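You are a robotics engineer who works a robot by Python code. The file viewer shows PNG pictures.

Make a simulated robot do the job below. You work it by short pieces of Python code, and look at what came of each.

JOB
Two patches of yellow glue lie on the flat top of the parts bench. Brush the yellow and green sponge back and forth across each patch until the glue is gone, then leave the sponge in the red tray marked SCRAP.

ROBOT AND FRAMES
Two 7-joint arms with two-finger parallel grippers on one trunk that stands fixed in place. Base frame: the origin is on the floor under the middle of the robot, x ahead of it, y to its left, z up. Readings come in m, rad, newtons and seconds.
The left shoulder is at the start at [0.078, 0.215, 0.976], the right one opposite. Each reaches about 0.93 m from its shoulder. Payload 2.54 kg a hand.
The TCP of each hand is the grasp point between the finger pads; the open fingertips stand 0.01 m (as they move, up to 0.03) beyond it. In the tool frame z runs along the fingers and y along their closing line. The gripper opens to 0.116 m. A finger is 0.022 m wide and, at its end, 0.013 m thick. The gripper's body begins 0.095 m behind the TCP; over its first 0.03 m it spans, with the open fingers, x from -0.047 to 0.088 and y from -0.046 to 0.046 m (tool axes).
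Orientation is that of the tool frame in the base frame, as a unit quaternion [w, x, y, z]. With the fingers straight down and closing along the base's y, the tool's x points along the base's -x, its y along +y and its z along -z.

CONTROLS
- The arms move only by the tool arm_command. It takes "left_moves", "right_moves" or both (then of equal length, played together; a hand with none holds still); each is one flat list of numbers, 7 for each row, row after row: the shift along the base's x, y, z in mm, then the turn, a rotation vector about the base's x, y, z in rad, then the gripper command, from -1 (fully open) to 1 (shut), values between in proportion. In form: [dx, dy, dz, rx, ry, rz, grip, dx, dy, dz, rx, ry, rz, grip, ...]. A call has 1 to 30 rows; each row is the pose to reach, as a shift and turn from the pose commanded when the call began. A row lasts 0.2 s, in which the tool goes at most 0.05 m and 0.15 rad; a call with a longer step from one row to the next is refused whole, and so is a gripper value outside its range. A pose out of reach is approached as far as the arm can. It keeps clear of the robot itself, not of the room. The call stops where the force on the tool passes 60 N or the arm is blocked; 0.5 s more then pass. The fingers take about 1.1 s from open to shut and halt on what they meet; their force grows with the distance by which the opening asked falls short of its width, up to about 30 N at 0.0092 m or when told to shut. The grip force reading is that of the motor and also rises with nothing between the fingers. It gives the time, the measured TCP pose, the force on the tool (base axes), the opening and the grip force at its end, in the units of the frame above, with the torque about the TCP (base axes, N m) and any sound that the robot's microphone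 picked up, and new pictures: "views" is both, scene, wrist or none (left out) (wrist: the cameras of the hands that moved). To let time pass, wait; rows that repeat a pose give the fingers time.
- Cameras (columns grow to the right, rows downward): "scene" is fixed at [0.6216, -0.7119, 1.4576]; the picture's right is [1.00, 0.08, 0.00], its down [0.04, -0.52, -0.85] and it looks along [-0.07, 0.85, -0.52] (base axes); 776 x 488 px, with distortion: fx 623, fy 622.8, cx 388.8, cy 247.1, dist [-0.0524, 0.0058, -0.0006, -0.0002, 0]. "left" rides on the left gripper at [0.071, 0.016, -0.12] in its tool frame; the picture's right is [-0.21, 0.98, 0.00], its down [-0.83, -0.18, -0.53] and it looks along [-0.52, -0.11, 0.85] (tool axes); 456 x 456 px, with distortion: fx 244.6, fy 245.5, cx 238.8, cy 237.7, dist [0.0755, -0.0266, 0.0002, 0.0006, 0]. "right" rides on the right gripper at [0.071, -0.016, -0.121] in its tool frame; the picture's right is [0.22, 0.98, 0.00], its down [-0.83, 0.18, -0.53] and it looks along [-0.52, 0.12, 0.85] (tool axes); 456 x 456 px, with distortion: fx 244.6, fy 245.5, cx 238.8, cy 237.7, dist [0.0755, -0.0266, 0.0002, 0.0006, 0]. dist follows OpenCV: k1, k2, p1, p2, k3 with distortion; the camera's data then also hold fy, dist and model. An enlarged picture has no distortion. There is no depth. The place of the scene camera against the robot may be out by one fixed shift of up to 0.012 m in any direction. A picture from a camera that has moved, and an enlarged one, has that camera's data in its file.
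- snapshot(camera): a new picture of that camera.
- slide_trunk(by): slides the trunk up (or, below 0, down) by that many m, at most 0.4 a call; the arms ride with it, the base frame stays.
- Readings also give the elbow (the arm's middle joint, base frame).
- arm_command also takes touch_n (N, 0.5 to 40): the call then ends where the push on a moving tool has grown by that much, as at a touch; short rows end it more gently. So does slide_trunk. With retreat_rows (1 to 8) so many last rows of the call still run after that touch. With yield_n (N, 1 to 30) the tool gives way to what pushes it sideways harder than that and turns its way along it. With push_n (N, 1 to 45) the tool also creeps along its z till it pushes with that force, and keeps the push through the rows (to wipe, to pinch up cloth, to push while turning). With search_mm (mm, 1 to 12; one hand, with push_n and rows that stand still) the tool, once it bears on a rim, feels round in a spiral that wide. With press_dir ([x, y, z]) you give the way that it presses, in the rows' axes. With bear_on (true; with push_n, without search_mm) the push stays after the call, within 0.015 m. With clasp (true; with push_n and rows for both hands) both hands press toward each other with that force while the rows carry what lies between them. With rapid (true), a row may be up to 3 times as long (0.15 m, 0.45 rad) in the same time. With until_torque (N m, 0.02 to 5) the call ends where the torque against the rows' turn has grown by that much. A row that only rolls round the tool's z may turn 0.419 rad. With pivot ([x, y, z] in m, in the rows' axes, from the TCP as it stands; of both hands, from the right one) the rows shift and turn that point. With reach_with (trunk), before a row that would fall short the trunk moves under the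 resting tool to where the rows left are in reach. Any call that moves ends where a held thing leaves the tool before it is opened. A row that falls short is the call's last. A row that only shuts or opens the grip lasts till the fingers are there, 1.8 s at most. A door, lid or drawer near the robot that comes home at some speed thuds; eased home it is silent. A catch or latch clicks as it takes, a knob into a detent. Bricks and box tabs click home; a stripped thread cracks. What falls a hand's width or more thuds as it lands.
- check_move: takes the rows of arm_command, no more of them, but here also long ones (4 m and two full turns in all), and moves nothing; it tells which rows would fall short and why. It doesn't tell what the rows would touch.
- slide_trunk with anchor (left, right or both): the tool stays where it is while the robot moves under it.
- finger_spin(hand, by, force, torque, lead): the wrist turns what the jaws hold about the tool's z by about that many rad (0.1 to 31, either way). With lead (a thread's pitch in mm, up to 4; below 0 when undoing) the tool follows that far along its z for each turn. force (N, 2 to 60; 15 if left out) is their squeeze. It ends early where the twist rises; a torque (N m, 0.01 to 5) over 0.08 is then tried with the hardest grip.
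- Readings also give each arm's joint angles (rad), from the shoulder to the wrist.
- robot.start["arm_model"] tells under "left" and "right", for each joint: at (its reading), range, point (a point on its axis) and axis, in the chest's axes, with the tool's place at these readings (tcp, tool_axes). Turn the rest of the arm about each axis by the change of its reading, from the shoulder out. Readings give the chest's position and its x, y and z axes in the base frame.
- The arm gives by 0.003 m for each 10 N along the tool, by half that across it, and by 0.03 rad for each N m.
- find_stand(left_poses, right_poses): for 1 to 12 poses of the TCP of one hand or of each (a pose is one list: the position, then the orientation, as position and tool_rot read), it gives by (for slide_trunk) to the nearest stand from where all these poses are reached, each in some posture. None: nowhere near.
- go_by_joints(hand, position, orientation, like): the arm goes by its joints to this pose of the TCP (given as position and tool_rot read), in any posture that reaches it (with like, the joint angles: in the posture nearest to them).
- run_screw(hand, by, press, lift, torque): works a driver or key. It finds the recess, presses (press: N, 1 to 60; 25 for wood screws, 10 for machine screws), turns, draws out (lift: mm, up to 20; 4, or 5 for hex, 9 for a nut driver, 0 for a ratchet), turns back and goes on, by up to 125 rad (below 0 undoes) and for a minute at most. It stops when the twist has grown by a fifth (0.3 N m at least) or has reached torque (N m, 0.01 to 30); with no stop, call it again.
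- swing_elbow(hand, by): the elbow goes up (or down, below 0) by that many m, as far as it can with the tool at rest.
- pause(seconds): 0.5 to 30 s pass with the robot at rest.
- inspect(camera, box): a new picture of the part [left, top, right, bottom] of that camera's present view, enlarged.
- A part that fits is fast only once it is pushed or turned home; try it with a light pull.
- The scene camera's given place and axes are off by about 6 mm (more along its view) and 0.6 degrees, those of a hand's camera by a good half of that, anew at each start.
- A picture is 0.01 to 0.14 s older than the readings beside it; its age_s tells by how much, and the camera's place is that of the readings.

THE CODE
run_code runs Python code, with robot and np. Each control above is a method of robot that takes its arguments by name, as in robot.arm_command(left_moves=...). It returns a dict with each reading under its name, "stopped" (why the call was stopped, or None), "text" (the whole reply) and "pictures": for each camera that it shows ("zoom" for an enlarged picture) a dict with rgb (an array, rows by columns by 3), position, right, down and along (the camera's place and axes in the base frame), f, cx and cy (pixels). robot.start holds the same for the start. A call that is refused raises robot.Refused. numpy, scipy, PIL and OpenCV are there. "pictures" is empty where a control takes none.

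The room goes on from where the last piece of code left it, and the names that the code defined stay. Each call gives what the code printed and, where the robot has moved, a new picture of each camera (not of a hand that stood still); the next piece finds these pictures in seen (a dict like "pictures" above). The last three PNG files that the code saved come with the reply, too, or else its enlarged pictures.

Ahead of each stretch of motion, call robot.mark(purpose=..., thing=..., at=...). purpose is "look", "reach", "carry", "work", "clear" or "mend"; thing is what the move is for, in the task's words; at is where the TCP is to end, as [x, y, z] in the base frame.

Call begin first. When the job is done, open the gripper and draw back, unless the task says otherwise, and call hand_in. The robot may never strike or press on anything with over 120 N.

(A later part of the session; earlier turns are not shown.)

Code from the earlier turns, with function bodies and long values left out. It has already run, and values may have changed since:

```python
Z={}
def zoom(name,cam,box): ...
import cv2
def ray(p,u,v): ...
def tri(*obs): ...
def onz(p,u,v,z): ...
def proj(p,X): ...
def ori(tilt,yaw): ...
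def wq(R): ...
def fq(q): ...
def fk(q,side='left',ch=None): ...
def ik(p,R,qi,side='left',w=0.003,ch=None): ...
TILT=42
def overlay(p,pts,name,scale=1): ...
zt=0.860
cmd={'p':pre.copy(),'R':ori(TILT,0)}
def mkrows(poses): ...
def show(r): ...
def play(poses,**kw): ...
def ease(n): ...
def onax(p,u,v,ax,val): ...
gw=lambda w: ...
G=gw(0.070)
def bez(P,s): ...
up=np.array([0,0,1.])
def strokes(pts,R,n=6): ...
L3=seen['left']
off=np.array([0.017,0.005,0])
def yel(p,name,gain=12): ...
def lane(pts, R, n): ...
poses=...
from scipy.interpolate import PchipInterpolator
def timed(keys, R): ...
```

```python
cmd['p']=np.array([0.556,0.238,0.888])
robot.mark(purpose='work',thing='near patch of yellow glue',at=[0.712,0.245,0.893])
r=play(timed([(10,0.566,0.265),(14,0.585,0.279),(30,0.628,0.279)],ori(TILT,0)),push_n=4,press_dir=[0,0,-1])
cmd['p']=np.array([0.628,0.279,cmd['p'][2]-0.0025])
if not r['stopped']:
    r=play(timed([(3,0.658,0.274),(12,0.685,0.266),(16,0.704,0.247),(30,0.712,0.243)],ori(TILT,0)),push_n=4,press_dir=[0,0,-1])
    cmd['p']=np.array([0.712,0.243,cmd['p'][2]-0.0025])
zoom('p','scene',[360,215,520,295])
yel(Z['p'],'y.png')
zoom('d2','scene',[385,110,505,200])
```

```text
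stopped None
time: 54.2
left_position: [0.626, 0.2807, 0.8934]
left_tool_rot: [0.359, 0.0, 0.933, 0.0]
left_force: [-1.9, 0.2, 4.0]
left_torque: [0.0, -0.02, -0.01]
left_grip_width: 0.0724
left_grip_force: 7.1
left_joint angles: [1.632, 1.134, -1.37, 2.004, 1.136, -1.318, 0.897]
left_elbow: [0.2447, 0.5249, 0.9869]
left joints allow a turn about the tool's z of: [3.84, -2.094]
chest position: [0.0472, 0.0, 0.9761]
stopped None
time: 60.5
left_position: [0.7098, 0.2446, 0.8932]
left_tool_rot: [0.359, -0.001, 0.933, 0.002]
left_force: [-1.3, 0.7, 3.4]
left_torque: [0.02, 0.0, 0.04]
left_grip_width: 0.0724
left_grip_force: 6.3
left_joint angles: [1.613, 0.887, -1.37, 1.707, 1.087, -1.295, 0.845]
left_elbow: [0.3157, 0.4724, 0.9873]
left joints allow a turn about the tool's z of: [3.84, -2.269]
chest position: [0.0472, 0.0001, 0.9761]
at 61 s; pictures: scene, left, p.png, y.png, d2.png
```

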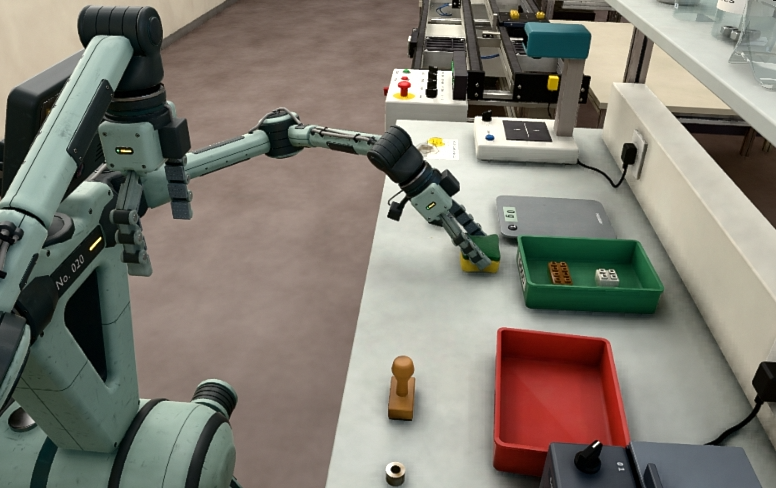

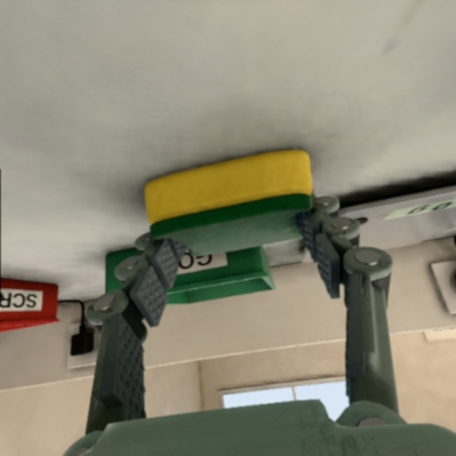

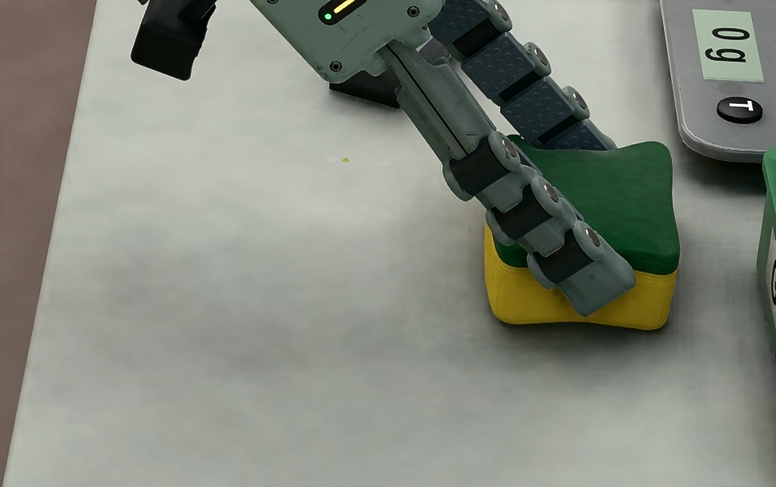

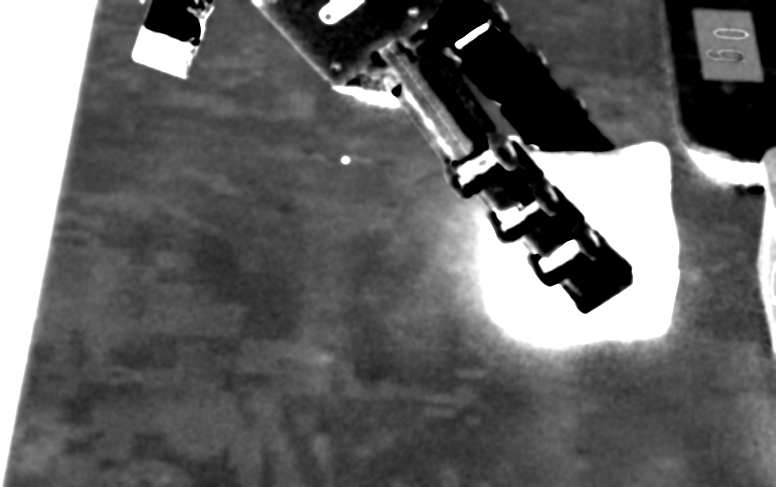

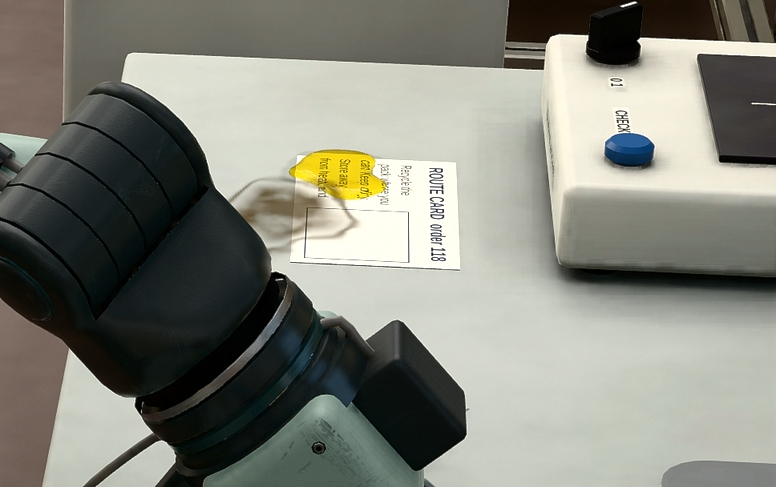

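```python
YAW=50;dr=np.array([np.cos(np.radians(YAW)),np.sin(np.radians(YAW)),0]);tn=np.array([-dr[1],dr[0],0])
c2=np.array([0.636,0.790,0.897])
a0=cmd['p'].copy();w4=c2-0.088*dr
robot.mark(purpose='carry',thing='sponge to the far patch of glue',at=w4.tolist())
n=22
ss=[0.35*e+0.65*(i+1)/n for i,e in enumerate(ease(n))]
poses=[(bez([a0,a0+up*.10,w4+up*.10,w4],s),ori(TILT,YAW*(3*s*s-2*s**3)),G) for s in ss]
print(max(np.linalg.norm(poses[i+1][0]-poses[i][0]) for i in range(n-1)))
t=robot.check_move(left_moves=mkrows(poses+[(c2+0.025*dr-up*.006,ori(TILT,YAW),G)]))['text'];print(t)
if 'every row' in t:
    r=play(poses)
    zoom('d2','scene',[380,110,490,185])
    zoom('p','scene',[360,215,520,295])
```

```text
0.040503254300566824
every row is in reach
stopped None
time: 65.7
left_position: [0.577, 0.7218, 0.8987]
left_tool_rot: [0.326, -0.393, 0.846, 0.151]
left_force: [-0.3, -0.1, 2.5]
left_torque: [0.03, -0.01, 0.01]
left_grip_width: 0.0716
left_grip_force: 5.6
left_joint angles: [1.597, 1.419, -1.323, 1.353, 0.997, -1.309, 0.792]
left_elbow: [0.1504, 0.5567, 0.9841]
left joints allow a turn about the tool's z of: [3.84, -2.094]
chest position: [0.0474, -0.0001, 0.9765]
at 66 s; pictures: scene, left, d2.png, p.png
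```

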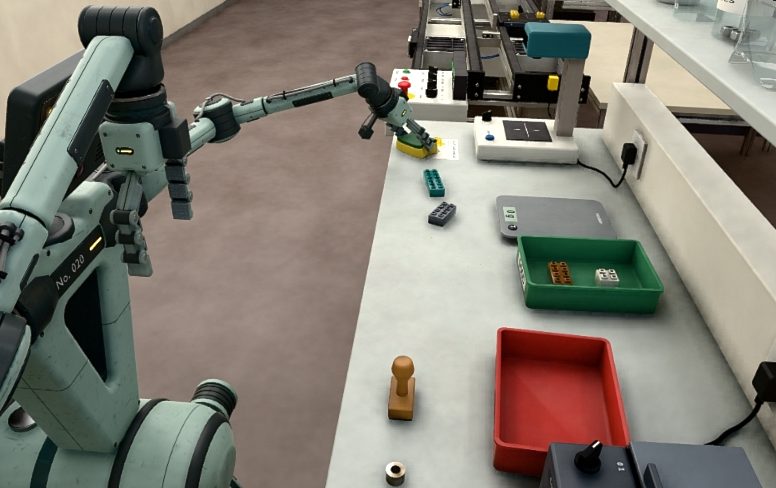

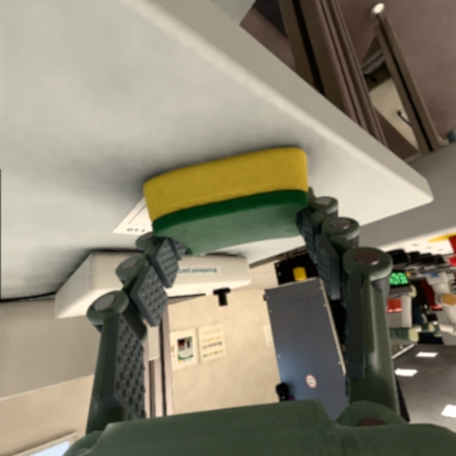

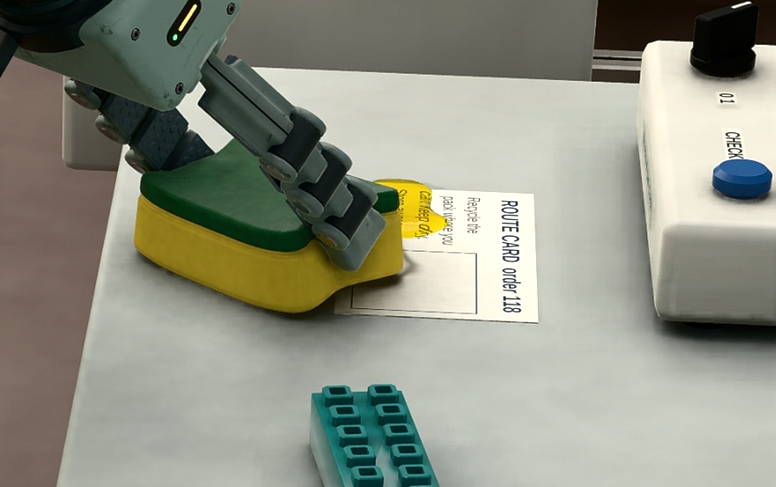

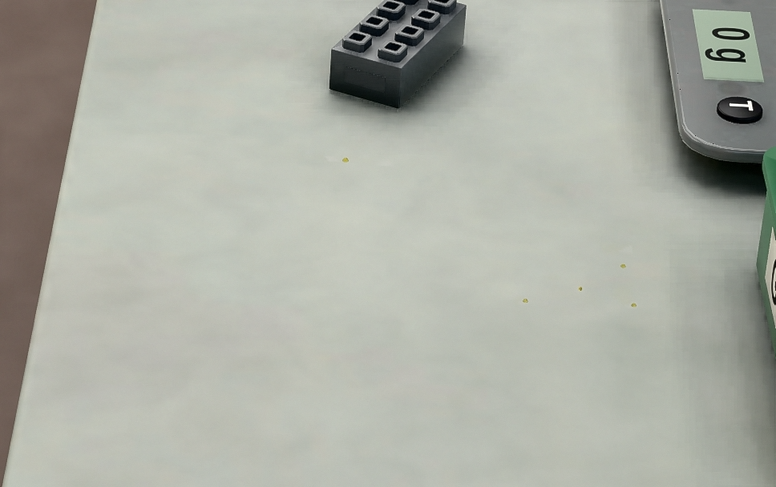

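```python
L4=seen['left']
print('hand',[onz(L4,*q,zt) for q in [(144,184),(305,149),(114,232),(91,253),(428,180)]])
print('scene',[onz(Z['d2'],*q,zt) for q in [(292,313),(137,250),(538,323),(658,321)]])
m=Z['d']['rgb'].astype(int);mask=((m[...,0]+m[...,1])/2-m[...,2]>90).astype(np.uint8)
cs=max(cv2.findContours(mask,cv2.RETR_EXTERNAL,cv2.CHAIN_APPROX_NONE)[0],key=len)[:,0]
P2=np.array([onz(Z['d'],u,v,zt+.001) for u,v in cs]);mid=(onz(Z['d2'],292,313,zt)+onz(Z['d2'],137,250,zt))/2
print('patch2 along',((P2-mid)@dr).min(),((P2-mid)@dr).max(),'across',((P2-mid)@tn).min(),((P2-mid)@tn).max())
```

```text
hand [array([0.6105, 0.6811, 0.86  ]), array([0.5382, 0.7432, 0.86  ]), array([0.6981, 0.6882, 0.86  ]), array([0.7677, 0.6854, 0.86  ]), array([0.5119, 0.8761, 0.86  ])]
scene [array([0.5802, 0.6764, 0.86  ]), array([0.5183, 0.7319, 0.86  ]), array([0.6711, 0.6748, 0.86  ]), array([0.7153, 0.6804, 0.86  ])]
patch2 along 0.07833032775232429 0.1293085897708559 across -0.03099494342726785 0.02474033021145708
at 66 s; pictures: none, as the robot has not moved
```

```python
e2=w4+0.108*dr-0.002*tn
robot.mark(purpose='work',thing='far patch of yellow glue',at=[float(e2[0]),float(e2[1]),0.893])
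def k2(i,a,t): p=w4+a*dr+t*tn; return (i,p[0],p[1])
r=play(timed([k2(3,0.014,-0.002),k2(20,0.062,-0.002),k2(28,0.103,-0.002),k2(30,0.108,-0.002)],ori(TILT,YAW)),push_n=4.5,press_dir=[0,0,-1])
cmd['p']=np.array([e2[0],e2[1],cmd['p'][2]-0.0025])
zoom('d2','scene',[380,110,490,185])
```

```text
stopped None
time: 72.3
left_position: [0.6475, 0.8035, 0.8939]
left_tool_rot: [0.326, -0.392, 0.847, 0.151]
left_force: [-1.1, -0.2, 4.0]
left_torque: [0.01, -0.03, 0.01]
left_grip_width: 0.0721
left_grip_force: 6.7
left_joint angles: [1.637, 1.077, -1.274, 0.628, 1.009, -1.124, 0.426]
left_elbow: [0.2586, 0.5121, 0.9904]
left joints allow a turn about the tool's z of: [3.491, -2.618]
chest position: [0.0473, -0.0004, 0.9764]
at 73 s; pictures: scene, left, d2.png
```

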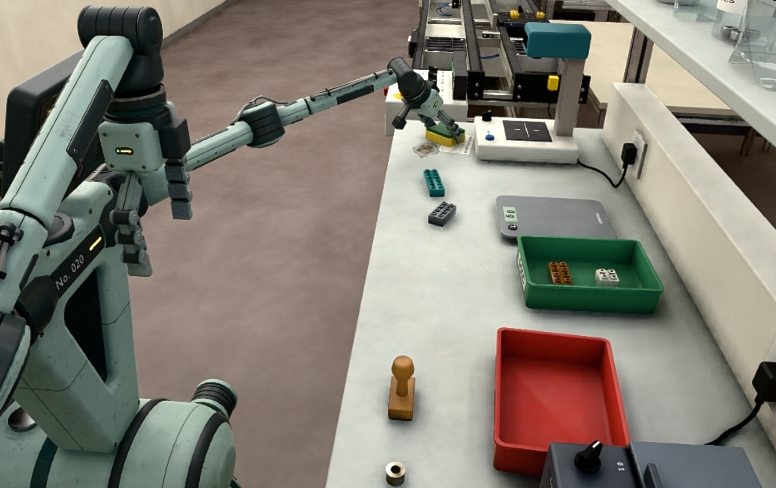

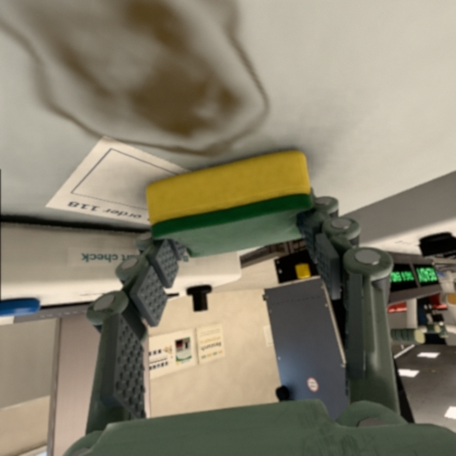

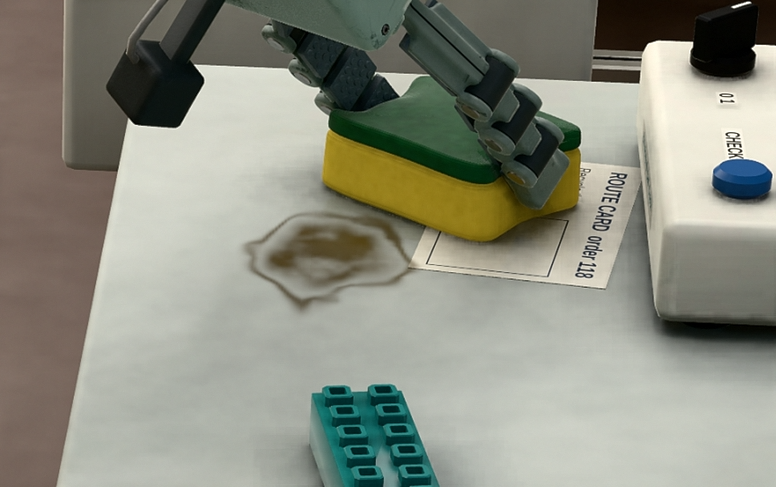

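```python
card0=np.array([onz(Z['d'],*q,zt) for q in [(262,324),(567,338),(559,146),(274,133)]])
def cardpose(p,px):
    idx=[i for i,q in enumerate(px) if q is not None]
    B=np.array([onz(p,*px[i],zt) for i in idx])[:,:2];A=card0[idx,:2]
    a=A-A.mean(0);b=B-B.mean(0);th=np.arctan2((a[:,0]*b[:,1]-a[:,1]*b[:,0]).sum(),(a*b).sum())
    Rm=np.array([[np.cos(th),-np.sin(th)],[np.sin(th),np.cos(th)]]);c=card0[:,:2].mean(0)
    d=Rm@(c-A.mean(0))+B.mean(0)-c
    print('card shift',d.round(4),round(np.linalg.norm(d),4),'turn',round(np.degrees(th),1));return d
print(card0)
cardpose(Z['d2'],[(409,267),(606,289),(641,168),None])
L5=seen['left']
print([onz(L5,*q,zt) for q in [(104,136),(46,204),(148,185),(305,151)]])
zoom('n','left',[0,80,340,340])
zoom('m','scene',[410,110,490,165])
```

```text
[[0.5963 0.677  0.86  ]
 [0.6716 0.6747 0.86  ]
 [0.6709 0.8016 0.86  ]
 [0.5954 0.8045 0.86  ]]
card shift [0.035  0.0396] 0.0528 turn -8.6
[array([0.6448, 0.7326, 0.86  ]), array([0.7192, 0.7205, 0.86  ]), array([0.6741, 0.7614, 0.86  ]), array([0.6067, 0.8195, 0.86  ])]
at 73 s; pictures: n.png, m.png
```

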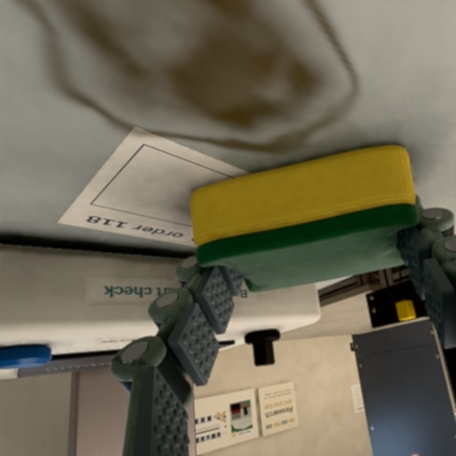

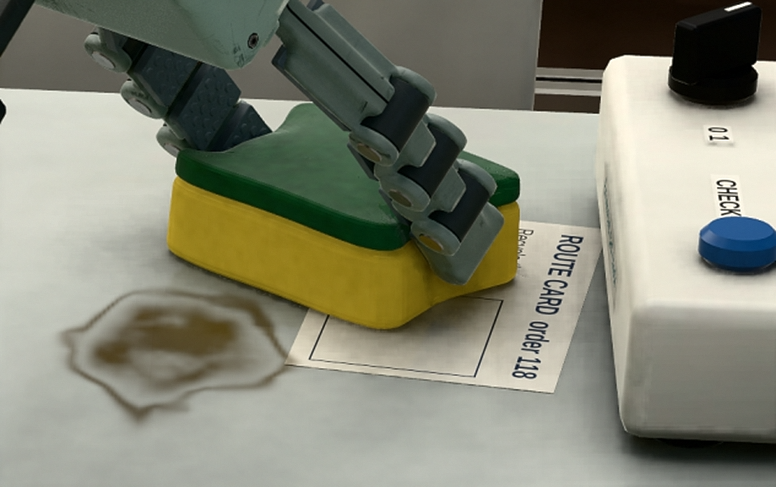

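```python
e3=w4+0.053*dr-0.002*tn
robot.mark(purpose='work',thing='far patch of yellow glue',at=[float(e3[0]),float(e3[1]),0.893])
r=play(strokes([e3],ori(TILT,YAW),n=14),push_n=4,press_dir=[0,0,-1])
cmd['p']=np.array([e3[0],e3[1],cmd['p'][2]-0.0025])
zoom('d2','scene',[380,110,490,185])
zoom('m','scene',[410,110,490,165])
```

```text
stopped None
time: 76.2
left_position: [0.6142, 0.7621, 0.8927]
left_tool_rot: [0.327, -0.392, 0.847, 0.152]
left_force: [1.4, 0.5, 3.6]
left_torque: [0.03, -0.08, -0.04]
left_grip_width: 0.0717
left_grip_force: 6.1
left_joint angles: [1.571, 1.281, -1.271, 1.063, 0.988, -1.229, 0.648]
left_elbow: [0.1973, 0.5447, 0.9822]
left joints allow a turn about the tool's z of: [3.665, -2.443]
chest position: [0.0474, -0.0002, 0.9764]
at 77 s; pictures: scene, left, d2.png, m.png
```

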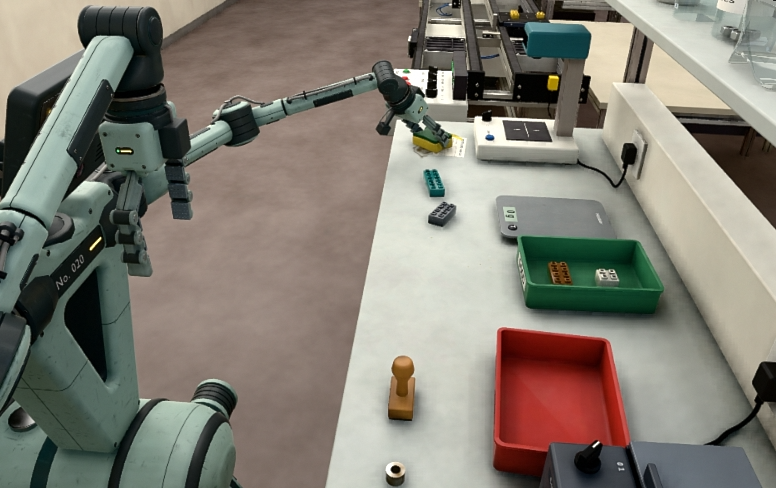

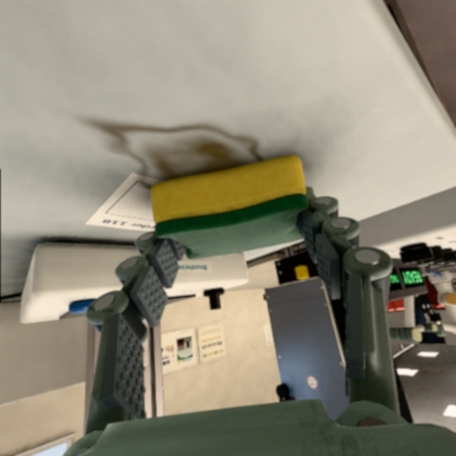

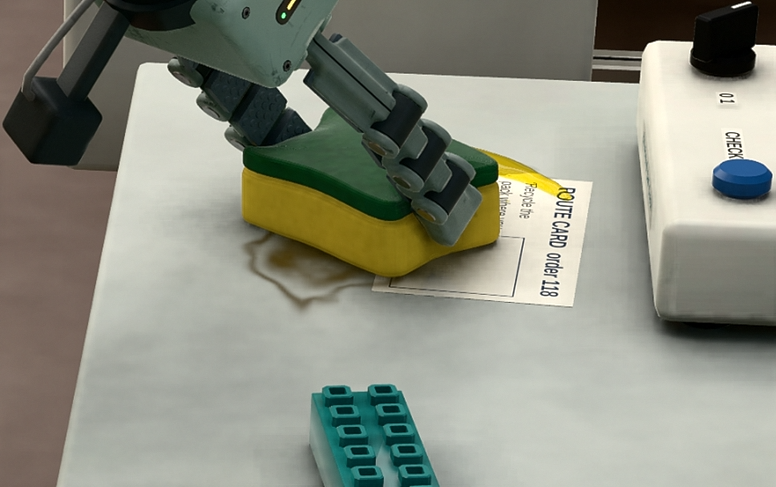

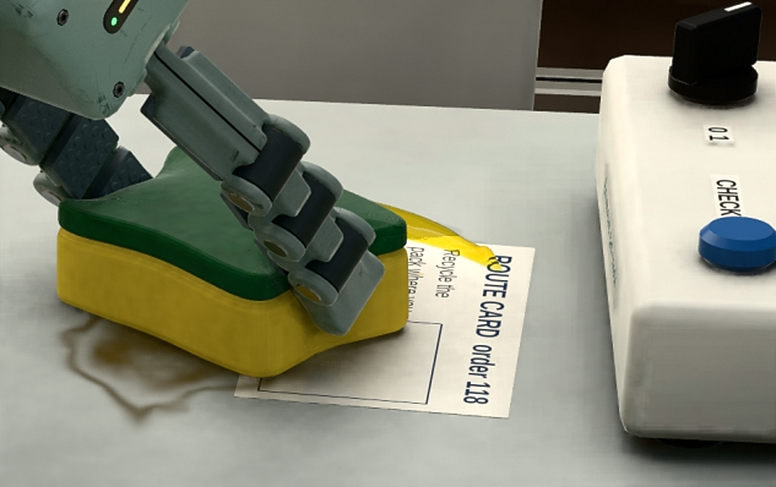

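```python
cardpose(Z['d2'],[(373,291),(573,307),(591,182),None])
L6=seen['left']
hc=np.array([onz(L6,*q,zt) for q in [(132,173),(85,225)]]);scn=np.array([onz(Z['d2'],*q,zt) for q in [(373,291),(573,307)]])
print(hc-scn, onz(L5,104,136,zt)-onz(Z['d2'],409,267,zt), onz(L5,46,204,zt)-onz(Z['d2'],606,289,zt))
off2=np.array([0.022,0.007,0])
def at(P): return [(round(float((p-w4)@dr),3),round(float((p-w4)@tn),3)) for p in P]
P=[onz(Z['m'],*q,zt+.001)+off2 for q in [(382,203),(425,216),(465,240),(492,248),(502,268),(485,270),(455,250),(408,240)]]
print(P,at(P))
print('sponge',at([onz(Z['m'],*q,zt)+off2 for q in [(58,300),(262,378),(407,328)]]), at([np.array(r['left_position'])]))
print('checker',[onz(Z['m'],*q,zt)+off2 for q in [(625,432),(600,220)]],[onz(L5,*q,zt) for q in [(0,216),(140,228)]])
for a_,t_ in [(0.118,0),(0.124,0),(0.13,0),(0.136,0),(0.145,0)]:
    p=w4+a_*dr+t_*tn;p[2]=0.891
    print(a_,robot.check_move(left_moves=mkrows([(p,ori(TILT,YAW),G)]))['text'],ik(p,ori(TILT,YAW),np.array(r['left_joint angles']),w=0.0003))
```

```text
card shift [0.018  0.0191] 0.0263 turn -4.7
[[0.0222 0.0093 0.    ]
 [0.0288 0.0122 0.    ]] [0.0221 0.0087 0.    ] [0.0223 0.0116 0.    ]
[array([0.6716, 0.8541, 0.861 ]), array([0.6843, 0.8446, 0.861 ]), array([0.6959, 0.8263, 0.861 ]), array([0.7037, 0.8206, 0.861 ]), array([0.7064, 0.8052, 0.861 ]), array([0.7014, 0.8032, 0.861 ]), array([0.6929, 0.8181, 0.861 ]), array([0.6793, 0.8249, 0.861 ])] [(0.16, 0.014), (0.161, -0.002), (0.154, -0.023), (0.155, -0.032), (0.145, -0.044), (0.14, -0.042), (0.146, -0.026), (0.143, -0.011)]
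sponge [(0.038, 0.032), (0.036, -0.047), (0.093, -0.052)] [(0.053, -0.001)]
checker [array([0.7378, 0.691 , 0.86  ]), array([0.7361, 0.8483, 0.86  ])] [array([0.7454, 0.7017, 0.86  ]), array([0.7418, 0.7809, 0.86  ])]
0.118 every row is in reach (array([ 1.6560704 ,  1.00242282, -1.2572735 ,  0.47415924,  1.00734761,
       -1.08862073,  0.35025624]), np.float64(1.6065064694521454e-06))
0.124 every row is in reach (array([ 1.6774175 ,  0.9482177 , -1.25264058,  0.359728  ,  1.01303789,
       -1.06057007,  0.29081098]), np.float64(2.821627495851927e-06))
0.13 every row is in reach (array([ 1.72086464,  0.83246468, -1.16183289,  0.11741365,  0.95460477,
       -1.00248408,  0.16142689]), np.float64(0.0006788017099412892))
0.136 left hand would fall short: row 1 (row 1: the arm is stretched; short by 0.005 m and 0.0 rad; the last pose is in reach with the trunk moved by 0.05 m; with reach_with the robot looks for a place from which the rows are in reach) (array([ 1.71321014,  0.83181856, -1.10493846,  0.11622314,  0.90437528,
       -0.99272672,  0.15834564]), np.float64(0.005665545203455797))
0.145 left hand would fall short: row 1 (row 1: the arm is stretched; short by 0.014 m and 0.0 rad; no clear posture reaches the last pose from here; it does with the tool turned by [0.401, -0.332, 0.0] rad about the base axes; with reach_with the robot looks for a place from which the rows are in reach) (array([ 1.70124327,  0.83117154, -1.0155205 ,  0.11614427,  0.82520866,
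       -0.97877507,  0.15410082]), np.float64(0.013172477385504295))
at 77 s; pictures: scene
```

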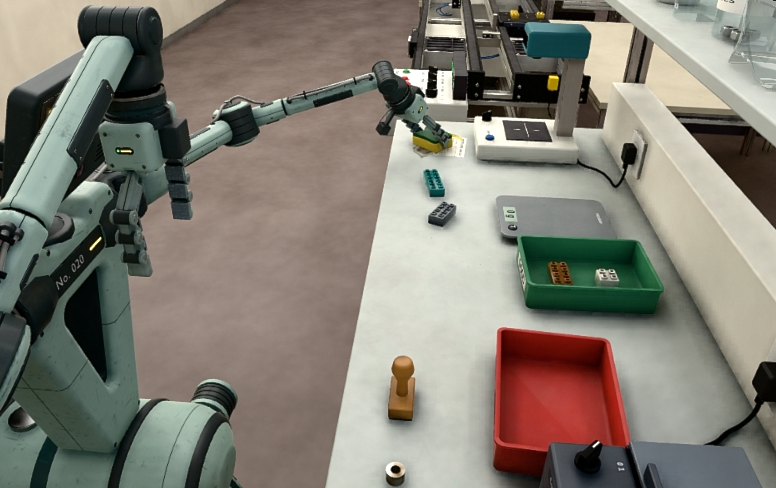

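```python
def P2(a,t,z): p=w4+a*dr+t*tn; p[2]=z; return p
a0=cmd['p'].copy();w5=P2(0.100,-0.008,0.8925)
robot.mark(purpose='work',thing='far patch of yellow glue',at=P2(0.118,-0.006,0.893).tolist())
R2=ori(TILT,YAW)
r=play([(bez([a0,a0+up*.028,w5+up*.028,w5],s),R2,G) for s in ease(6)])
if not r['stopped']:
    pts=[P2(0.100+0.018*(i+1)/10,0.024 if i%2==0 else -0.008,0) for i in range(10)]
    r=play(strokes(pts,R2,n=3),push_n=4,press_dir=[0,0,-1])
    cmd['p']=np.array([pts[-1][0],pts[-1][1],cmd['p'][2]-0.0025])
zoom('d2','scene',[380,110,490,185])
zoom('m','scene',[410,110,490,165])
```

```text
stopped None
time: 78.0
left_position: [0.6486, 0.793, 0.8964]
left_tool_rot: [0.326, -0.392, 0.847, 0.151]
left_force: [-0.9, 0.0, 3.3]
left_torque: [0.0, -0.02, -0.01]
left_grip_width: 0.0717
left_grip_force: 6.3
left_joint angles: [1.613, 1.096, -1.234, 0.696, 0.976, -1.155, 0.464]
left_elbow: [0.2567, 0.5157, 0.9882]
left joints allow a turn about the tool's z of: [3.491, -2.618]
chest position: [0.0473, -0.0002, 0.9765]
stopped None
time: 84.8
left_position: [0.6595, 0.8065, 0.8926]
left_tool_rot: [0.326, -0.392, 0.847, 0.152]
left_force: [-1.0, 0.5, 4.0]
left_torque: [0.05, 0.0, 0.03]
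left_grip_width: 0.0717
left_grip_force: 6.3
left_joint angles: [1.62, 0.995, -1.148, 0.492, 0.925, -1.11, 0.351]
left_elbow: [0.2836, 0.4976, 0.9954]
left joints allow a turn about the tool's z of: [3.316, -2.618]
chest position: [0.0472, -0.0002, 0.9764]
at 86 s; pictures: scene, left, d2.png, m.png
```

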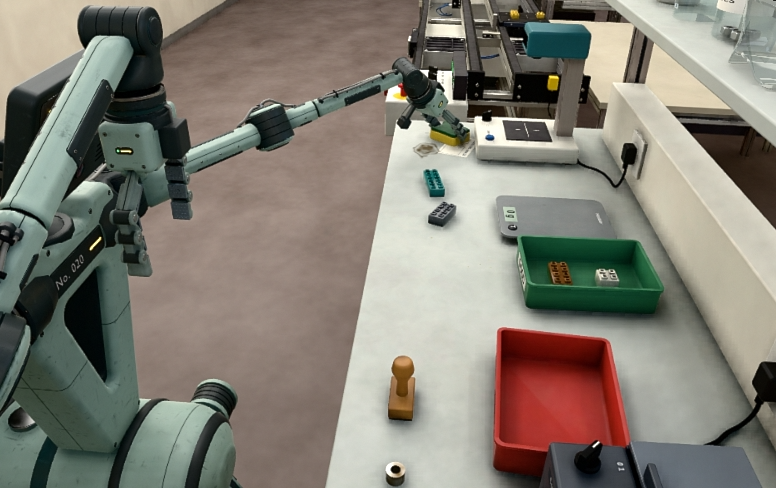

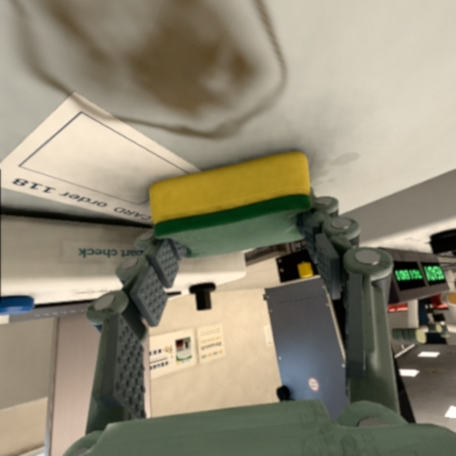

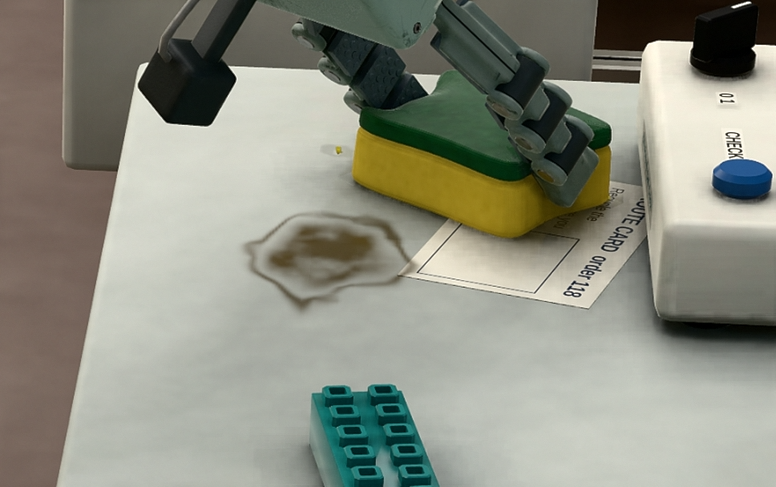

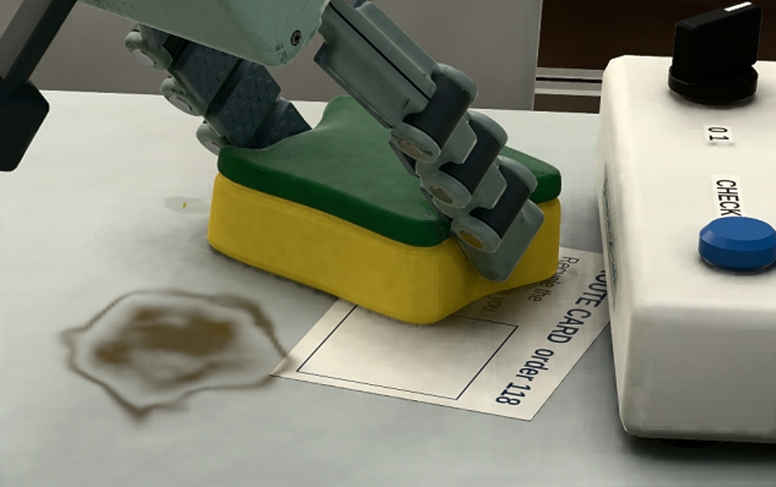

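```python
def cardpose(p,px):
    idx=[i for i,q in enumerate(px) if q is not None]
    B=np.array([onz(p,*px[i],zt) for i in idx])[:,:2];A=card0[idx,:2]
    a=A-A.mean(0);b=B-B.mean(0);th=np.arctan2((a[:,0]*b[:,1]-a[:,1]*b[:,0]).sum(),(a*b).sum())
    Rm=np.array([[np.cos(th),-np.sin(th)],[np.sin(th),np.cos(th)]])
    C=(card0[:,:2]-A.mean(0))@Rm.T+B.mean(0);d=C.mean(0)-card0[:,:2].mean(0)
    print('card shift',d.round(4),round(np.linalg.norm(d),4),'turn',round(np.degrees(th),1));print('corner shifts',(C-card0[:,:2]).round(3).tolist());return C+off2[:2]
print(cardpose(Z['m'],[(270,375),(530,421),None,None]))
L7=seen['left'];hc=np.array([onz(L7,*q,zt) for q in [(74,92),(199,170),(1,163)]]);print(hc,np.degrees(np.arctan2(*(hc[1]-hc[0])[1::-1]))-90)
sp=onz(Z['m'],185,205,zt)+off2;print(sp,at([sp]))
```

```text
card shift [0.0406 0.0235] 0.0469 turn -18.3
corner shifts [[0.023, 0.038], [0.018, 0.015], [0.058, 0.009], [0.063, 0.032]]
[[0.64112203 0.72238228]
 [0.71187797 0.69651772]
 [0.75112257 0.81719896]
 [0.68036546 0.84369598]]
[[0.6404 0.7243 0.86  ]
 [0.6597 0.7833 0.86  ]
 [0.6953 0.7067 0.86  ]] -18.113885665568773
[0.6131 0.8501 0.86  ] [(0.119, 0.056)]
at 86 s; pictures: none, as the robot has not moved
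```

```python
robot.mark(purpose='work',thing='far patch of yellow glue',at=[0.590,0.772,0.893])
r=play(strokes([(0.590,0.772)],R2,n=8),push_n=4,press_dir=[0,0,-1])
cmd['p']=np.array([0.590,0.772,cmd['p'][2]-0.0025])
zoom('d2','scene',[380,110,490,185])
zoom('m','scene',[410,110,490,165])
```

```text
stopped None
time: 88.2
left_position: [0.5883, 0.7711, 0.8927]
left_tool_rot: [0.328, -0.392, 0.846, 0.151]
left_force: [2.1, -0.3, 3.7]
left_torque: [0.02, -0.07, 0.0]
left_grip_width: 0.0713
left_grip_force: 6.1
left_joint angles: [1.452, 1.346, -1.124, 1.131, 0.976, -1.248, 0.63]
left_elbow: [0.1708, 0.5517, 0.9741]
left joints allow a turn about the tool's z of: [3.665, -2.443]
chest position: [0.0474, -0.0002, 0.9764]
at 88 s; pictures: scene, left, d2.png, m.png
```

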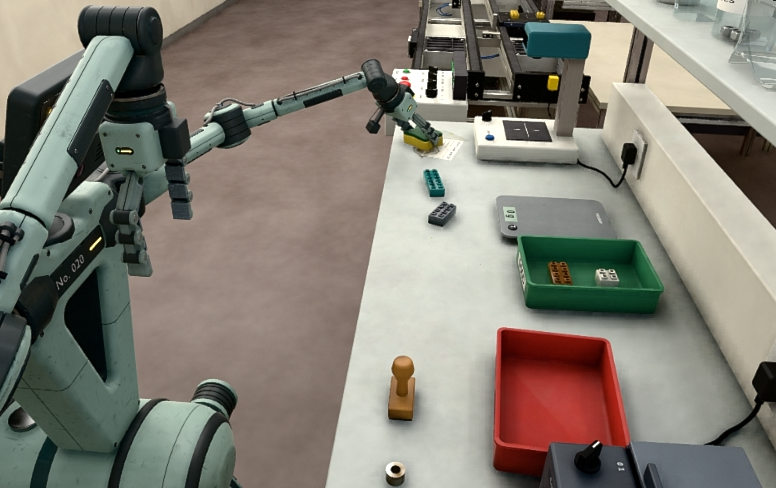

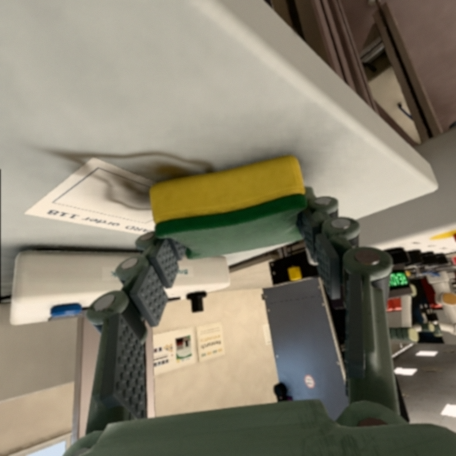

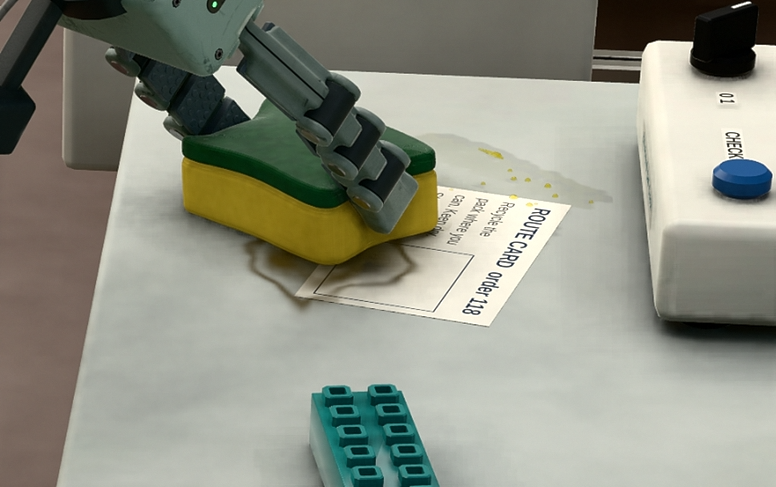

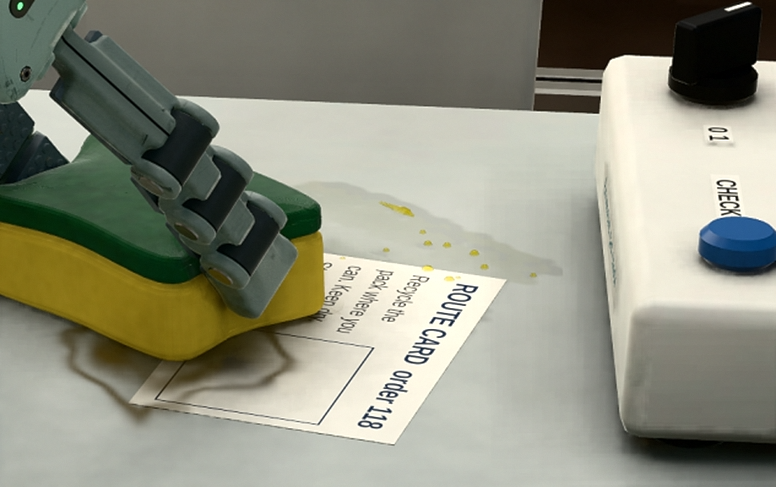

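```python
C=cardpose(Z['m'],[(128,403),(397,445),(506,280),None]);print(C,at([np.r_[c,zt] for c in C]))
off2=np.array([0.022,0.009,0])
P=[onz(Z['m'],*q,zt+.001)+off2 for q in [(382,203),(412,214),(423,232),(428,243),(447,246),(386,250),(343,258),(475,253),(484,267),(428,268),(451,278),(533,274),(484,319)]]
for p,q in zip(P,at(P)):print(p,q)
print(at([onz(Z['m'],*q,zt)+off2 for q in [(310,182),(400,198),(480,233),(563,270)]]))
zoom('s','scene',[432,126,478,156])
```

```text
card shift [-0.0002  0.0028] 0.0028 turn -15.4
corner shifts [[-0.015, 0.015], [-0.019, -0.005], [0.015, -0.009], [0.018, 0.011]]
[[0.60290468 0.69895885]
 [0.67489298 0.67675378]
 [0.70790234 0.79928737]
 [0.63588048 0.82212401]] [(-0.003, -0.033), (0.026, -0.103), (0.141, -0.049), (0.113, 0.021)]
[0.6716 0.8561 0.861 ] (0.162, 0.015)
[0.6805 0.8479 0.861 ] (0.161, 0.003)
[0.6837 0.8336 0.861 ] (0.152, -0.009)
[0.6851 0.825  0.861 ] (0.146, -0.015)
[0.6906 0.8231 0.861 ] (0.148, -0.021)
[0.6728 0.8184 0.861 ] (0.133, -0.01)
[0.6604 0.8111 0.861 ] (0.12, -0.005)
[0.6987 0.8183 0.861 ] (0.15, -0.03)
[0.7012 0.8075 0.861 ] (0.143, -0.039)
[0.685  0.8054 0.861 ] (0.131, -0.028)
[0.6916 0.7982 0.861 ] (0.13, -0.037)
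[0.7152 0.8033 0.861 ] (0.149, -0.052)
[0.7006 0.7679 0.861 ] (0.113, -0.064)
[(0.162, 0.043), (0.171, 0.016), (0.165, -0.019), (0.16, -0.055)]
at 88 s; pictures: s.png
```

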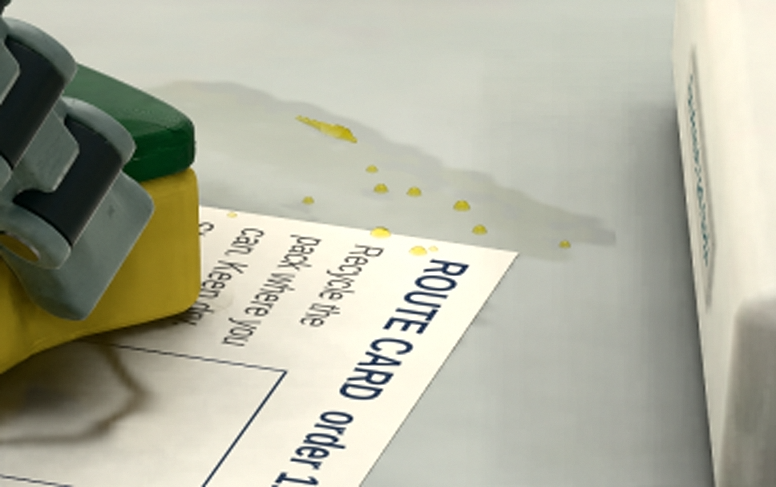

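```python
a0=cmd['p'].copy();a1=np.array([0.590,0.742,a0[2]])
robot.mark(purpose='mend',thing='route card dragged by the sponge',at=a1.tolist())
r=play([(a0+(a1-a0)*s,ori(TILT,YAW+12*s),G) for s in ease(5)])
w6=P2(0.124,0.008,0.8925)
robot.mark(purpose='work',thing='far patch of yellow glue',at=w6.tolist())
if not r['stopped']:
    r=play([(bez([a1,a1+up*.035,w6+up*.035,w6],s),ori(TILT,YAW+12*(1-s)**2),G) for s in ease(8)])
zoom('d2','scene',[380,110,490,185])
zoom('m','scene',[410,110,490,165])
```

```text
stopped None
time: 89.6
left_position: [0.5887, 0.741, 0.8937]
left_tool_rot: [0.31, -0.478, 0.801, 0.185]
left_force: [0.5, 2.7, 3.9]
left_torque: [0.08, -0.03, -0.02]
left_grip_width: 0.0713
left_grip_force: 5.9
left_joint angles: [1.454, 1.293, -1.134, 1.21, 0.827, -1.415, 0.923]
left_elbow: [0.1904, 0.5474, 0.9724]
left joints allow a turn about the tool's z of: [4.014, -2.094]
chest position: [0.0472, -0.0002, 0.9764]
stopped None
time: 91.9
left_position: [0.6537, 0.8206, 0.8949]
left_tool_rot: [0.325, -0.393, 0.847, 0.151]
left_force: [-0.4, -1.4, 3.7]
left_torque: [-0.01, 0.0, 0.04]
left_grip_width: 0.0718
left_grip_force: 6.4
left_joint angles: [1.625, 0.965, -1.054, 0.405, 0.866, -1.101, 0.278]
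left_elbow: [0.2917, 0.4939, 0.9984]
left joints allow a turn about the tool's z of: [3.316, -2.793]
chest position: [0.0473, -0.0003, 0.9765]
at 93 s; pictures: scene, left, d2.png, m.png
```

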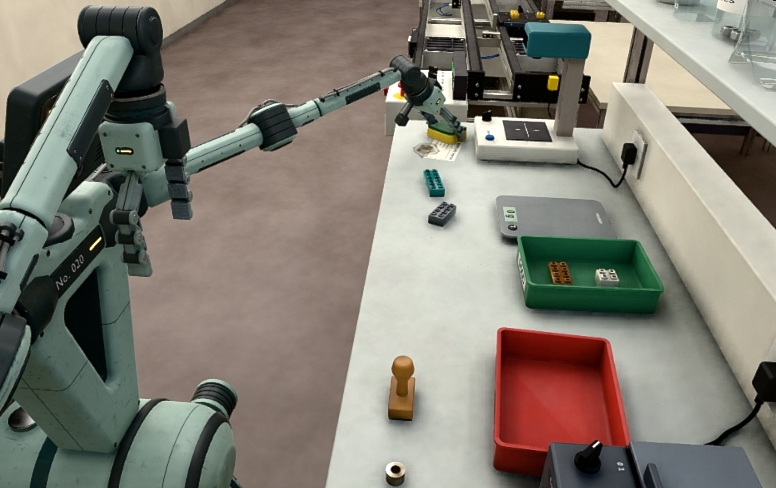

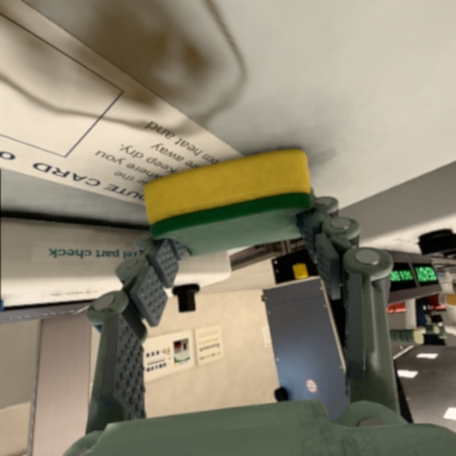

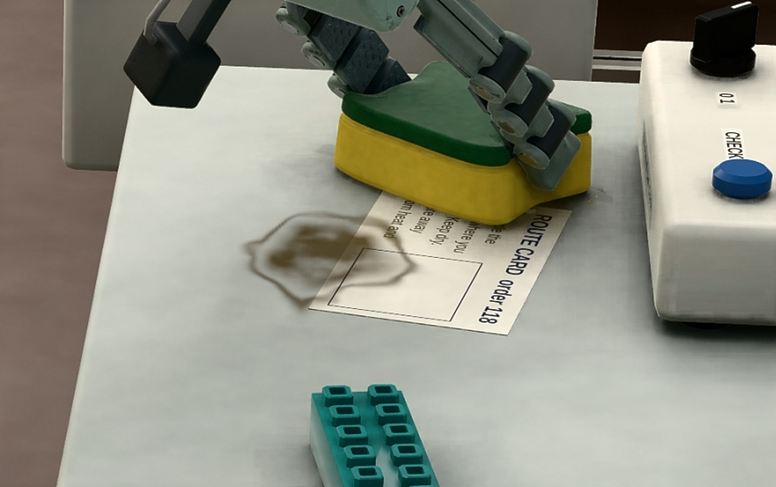

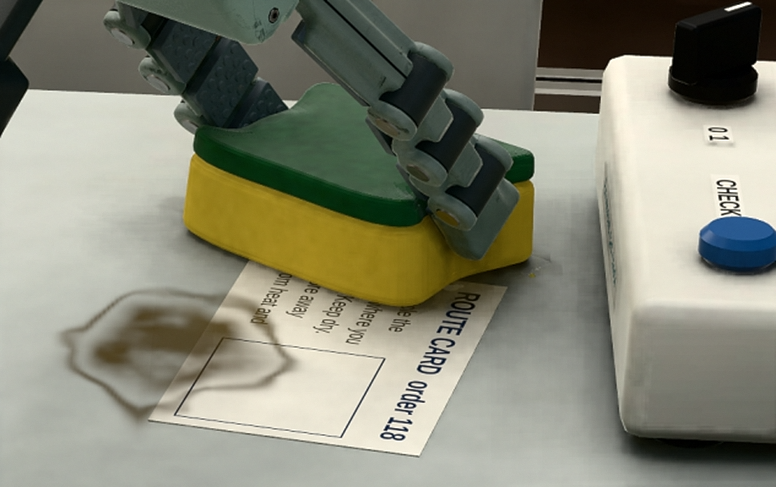

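```python
C=cardpose(Z['m'],[(147,421),(419,457),(507,287),None])
pts=[P2(0.124,-0.009 if i%2==0 else 0.025,0) for i in range(10)]
r=play(strokes(pts,R2,n=3),push_n=4.5,press_dir=[0,0,-1])
cmd['p']=np.array([pts[-1][0],pts[-1][1],cmd['p'][2]-0.0025])
zoom('m','scene',[410,110,490,165])
```

```text
card shift [ 0.0025 -0.0059] 0.0064 turn -12.3
corner shifts [[-0.01, 0.003], [-0.012, -0.012], [0.015, -0.015], [0.017, 0.001]]
stopped None
time: 102.9
left_position: [0.6414, 0.8292, 0.8934]
left_tool_rot: [0.327, -0.393, 0.846, 0.151]
left_force: [1.3, -1.5, 4.5]
left_torque: [0.01, -0.12, -0.02]
left_grip_width: 0.0718
left_grip_force: 5.9
left_joint angles: [1.588, 0.997, -0.972, 0.436, 0.829, -1.108, 0.258]
left_elbow: [0.2826, 0.4999, 0.9891]
left joints allow a turn about the tool's z of: [3.316, -2.793]
chest position: [0.0474, -0.0004, 0.9764]
at 103 s; pictures: scene, left, m.png
```

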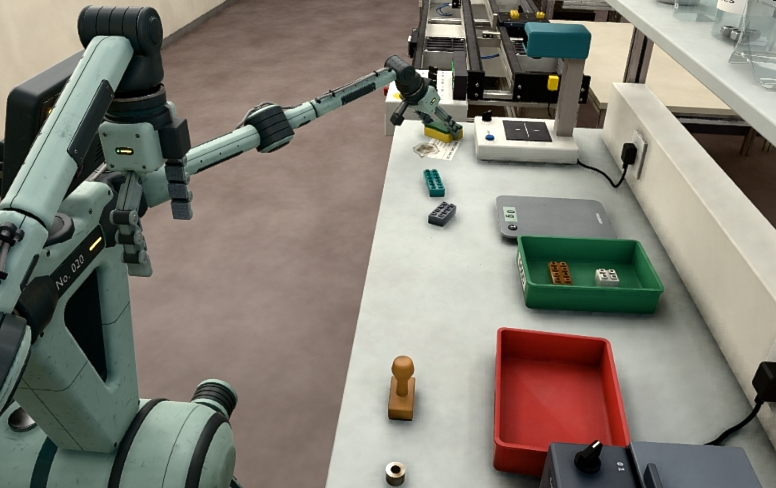

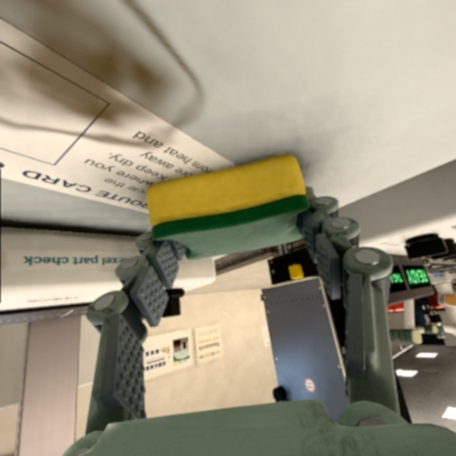

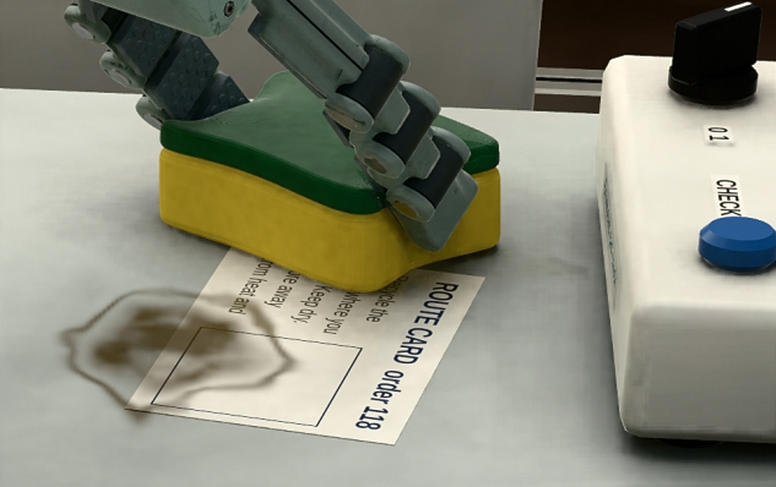

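```python
C=cardpose(Z['m'],[(123,407),(395,445),(485,277),None])
pts=[P2(0.124,-0.008 if i%2==0 else 0.026,0) for i in range(6)]
r=play(strokes(pts,R2,n=3),push_n=4.5,press_dir=[0,0,-1])
cmd['p']=np.array([pts[-1][0],pts[-1][1],cmd['p'][2]-0.0025])
a0=cmd['p'].copy();h1=np.array([0.575,0.62,0.945])
if not r['stopped']:
    robot.mark(purpose='carry',thing='sponge back along the bench',at=[0.62,0.279,0.893])
    poses=[(bez([a0,a0+up*.045-dr*.012,h1+np.array([0,0.12,0.01]),h1],s),ori(TILT,YAW-15*s*s),G) for s in ease(12)]
    t=robot.check_move(left_moves=mkrows(poses))['text'];print(t)
    if 'every row' in t: r=play(poses)
zoom('m','scene',[410,110,490,165])
zoom('p','scene',[360,215,520,295])
```

```text
card shift [-0.0038  0.0021] 0.0044 turn -12.8
corner shifts [[-0.017, 0.012], [-0.019, -0.005], [0.009, -0.008], [0.012, 0.009]]
stopped None
time: 107.5
left_position: [0.6414, 0.83, 0.8929]
left_tool_rot: [0.327, -0.393, 0.846, 0.151]
left_force: [1.0, -2.0, 4.5]
left_torque: [-0.01, -0.07, -0.01]
left_grip_width: 0.0718
left_grip_force: 6.4
left_joint angles: [1.576, 0.995, -0.929, 0.44, 0.799, -1.115, 0.253]
left_elbow: [0.2836, 0.501, 0.9866]
left joints allow a turn about the tool's z of: [3.316, -2.793]
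chest position: [0.0474, -0.0004, 0.9764]
every row is in reach
stopped None
time: 110.7
left_position: [0.577, 0.6185, 0.9452]
left_tool_rot: [0.343, -0.282, 0.889, 0.109]
left_force: [0.2, -0.8, -0.9]
left_torque: [-0.03, 0.01, 0.03]
left_grip_width: 0.0714
left_grip_force: 4.1
left_joint angles: [1.283, 1.433, -0.836, 1.625, 1.054, -1.466, 0.696]
left_elbow: [0.1388, 0.5612, 0.9724]
left joints allow a turn about the tool's z of: [3.665, -2.269]
chest position: [0.0475, 0.0001, 0.9764]
at 111 s; pictures: scene, left, m.png, p.png
```

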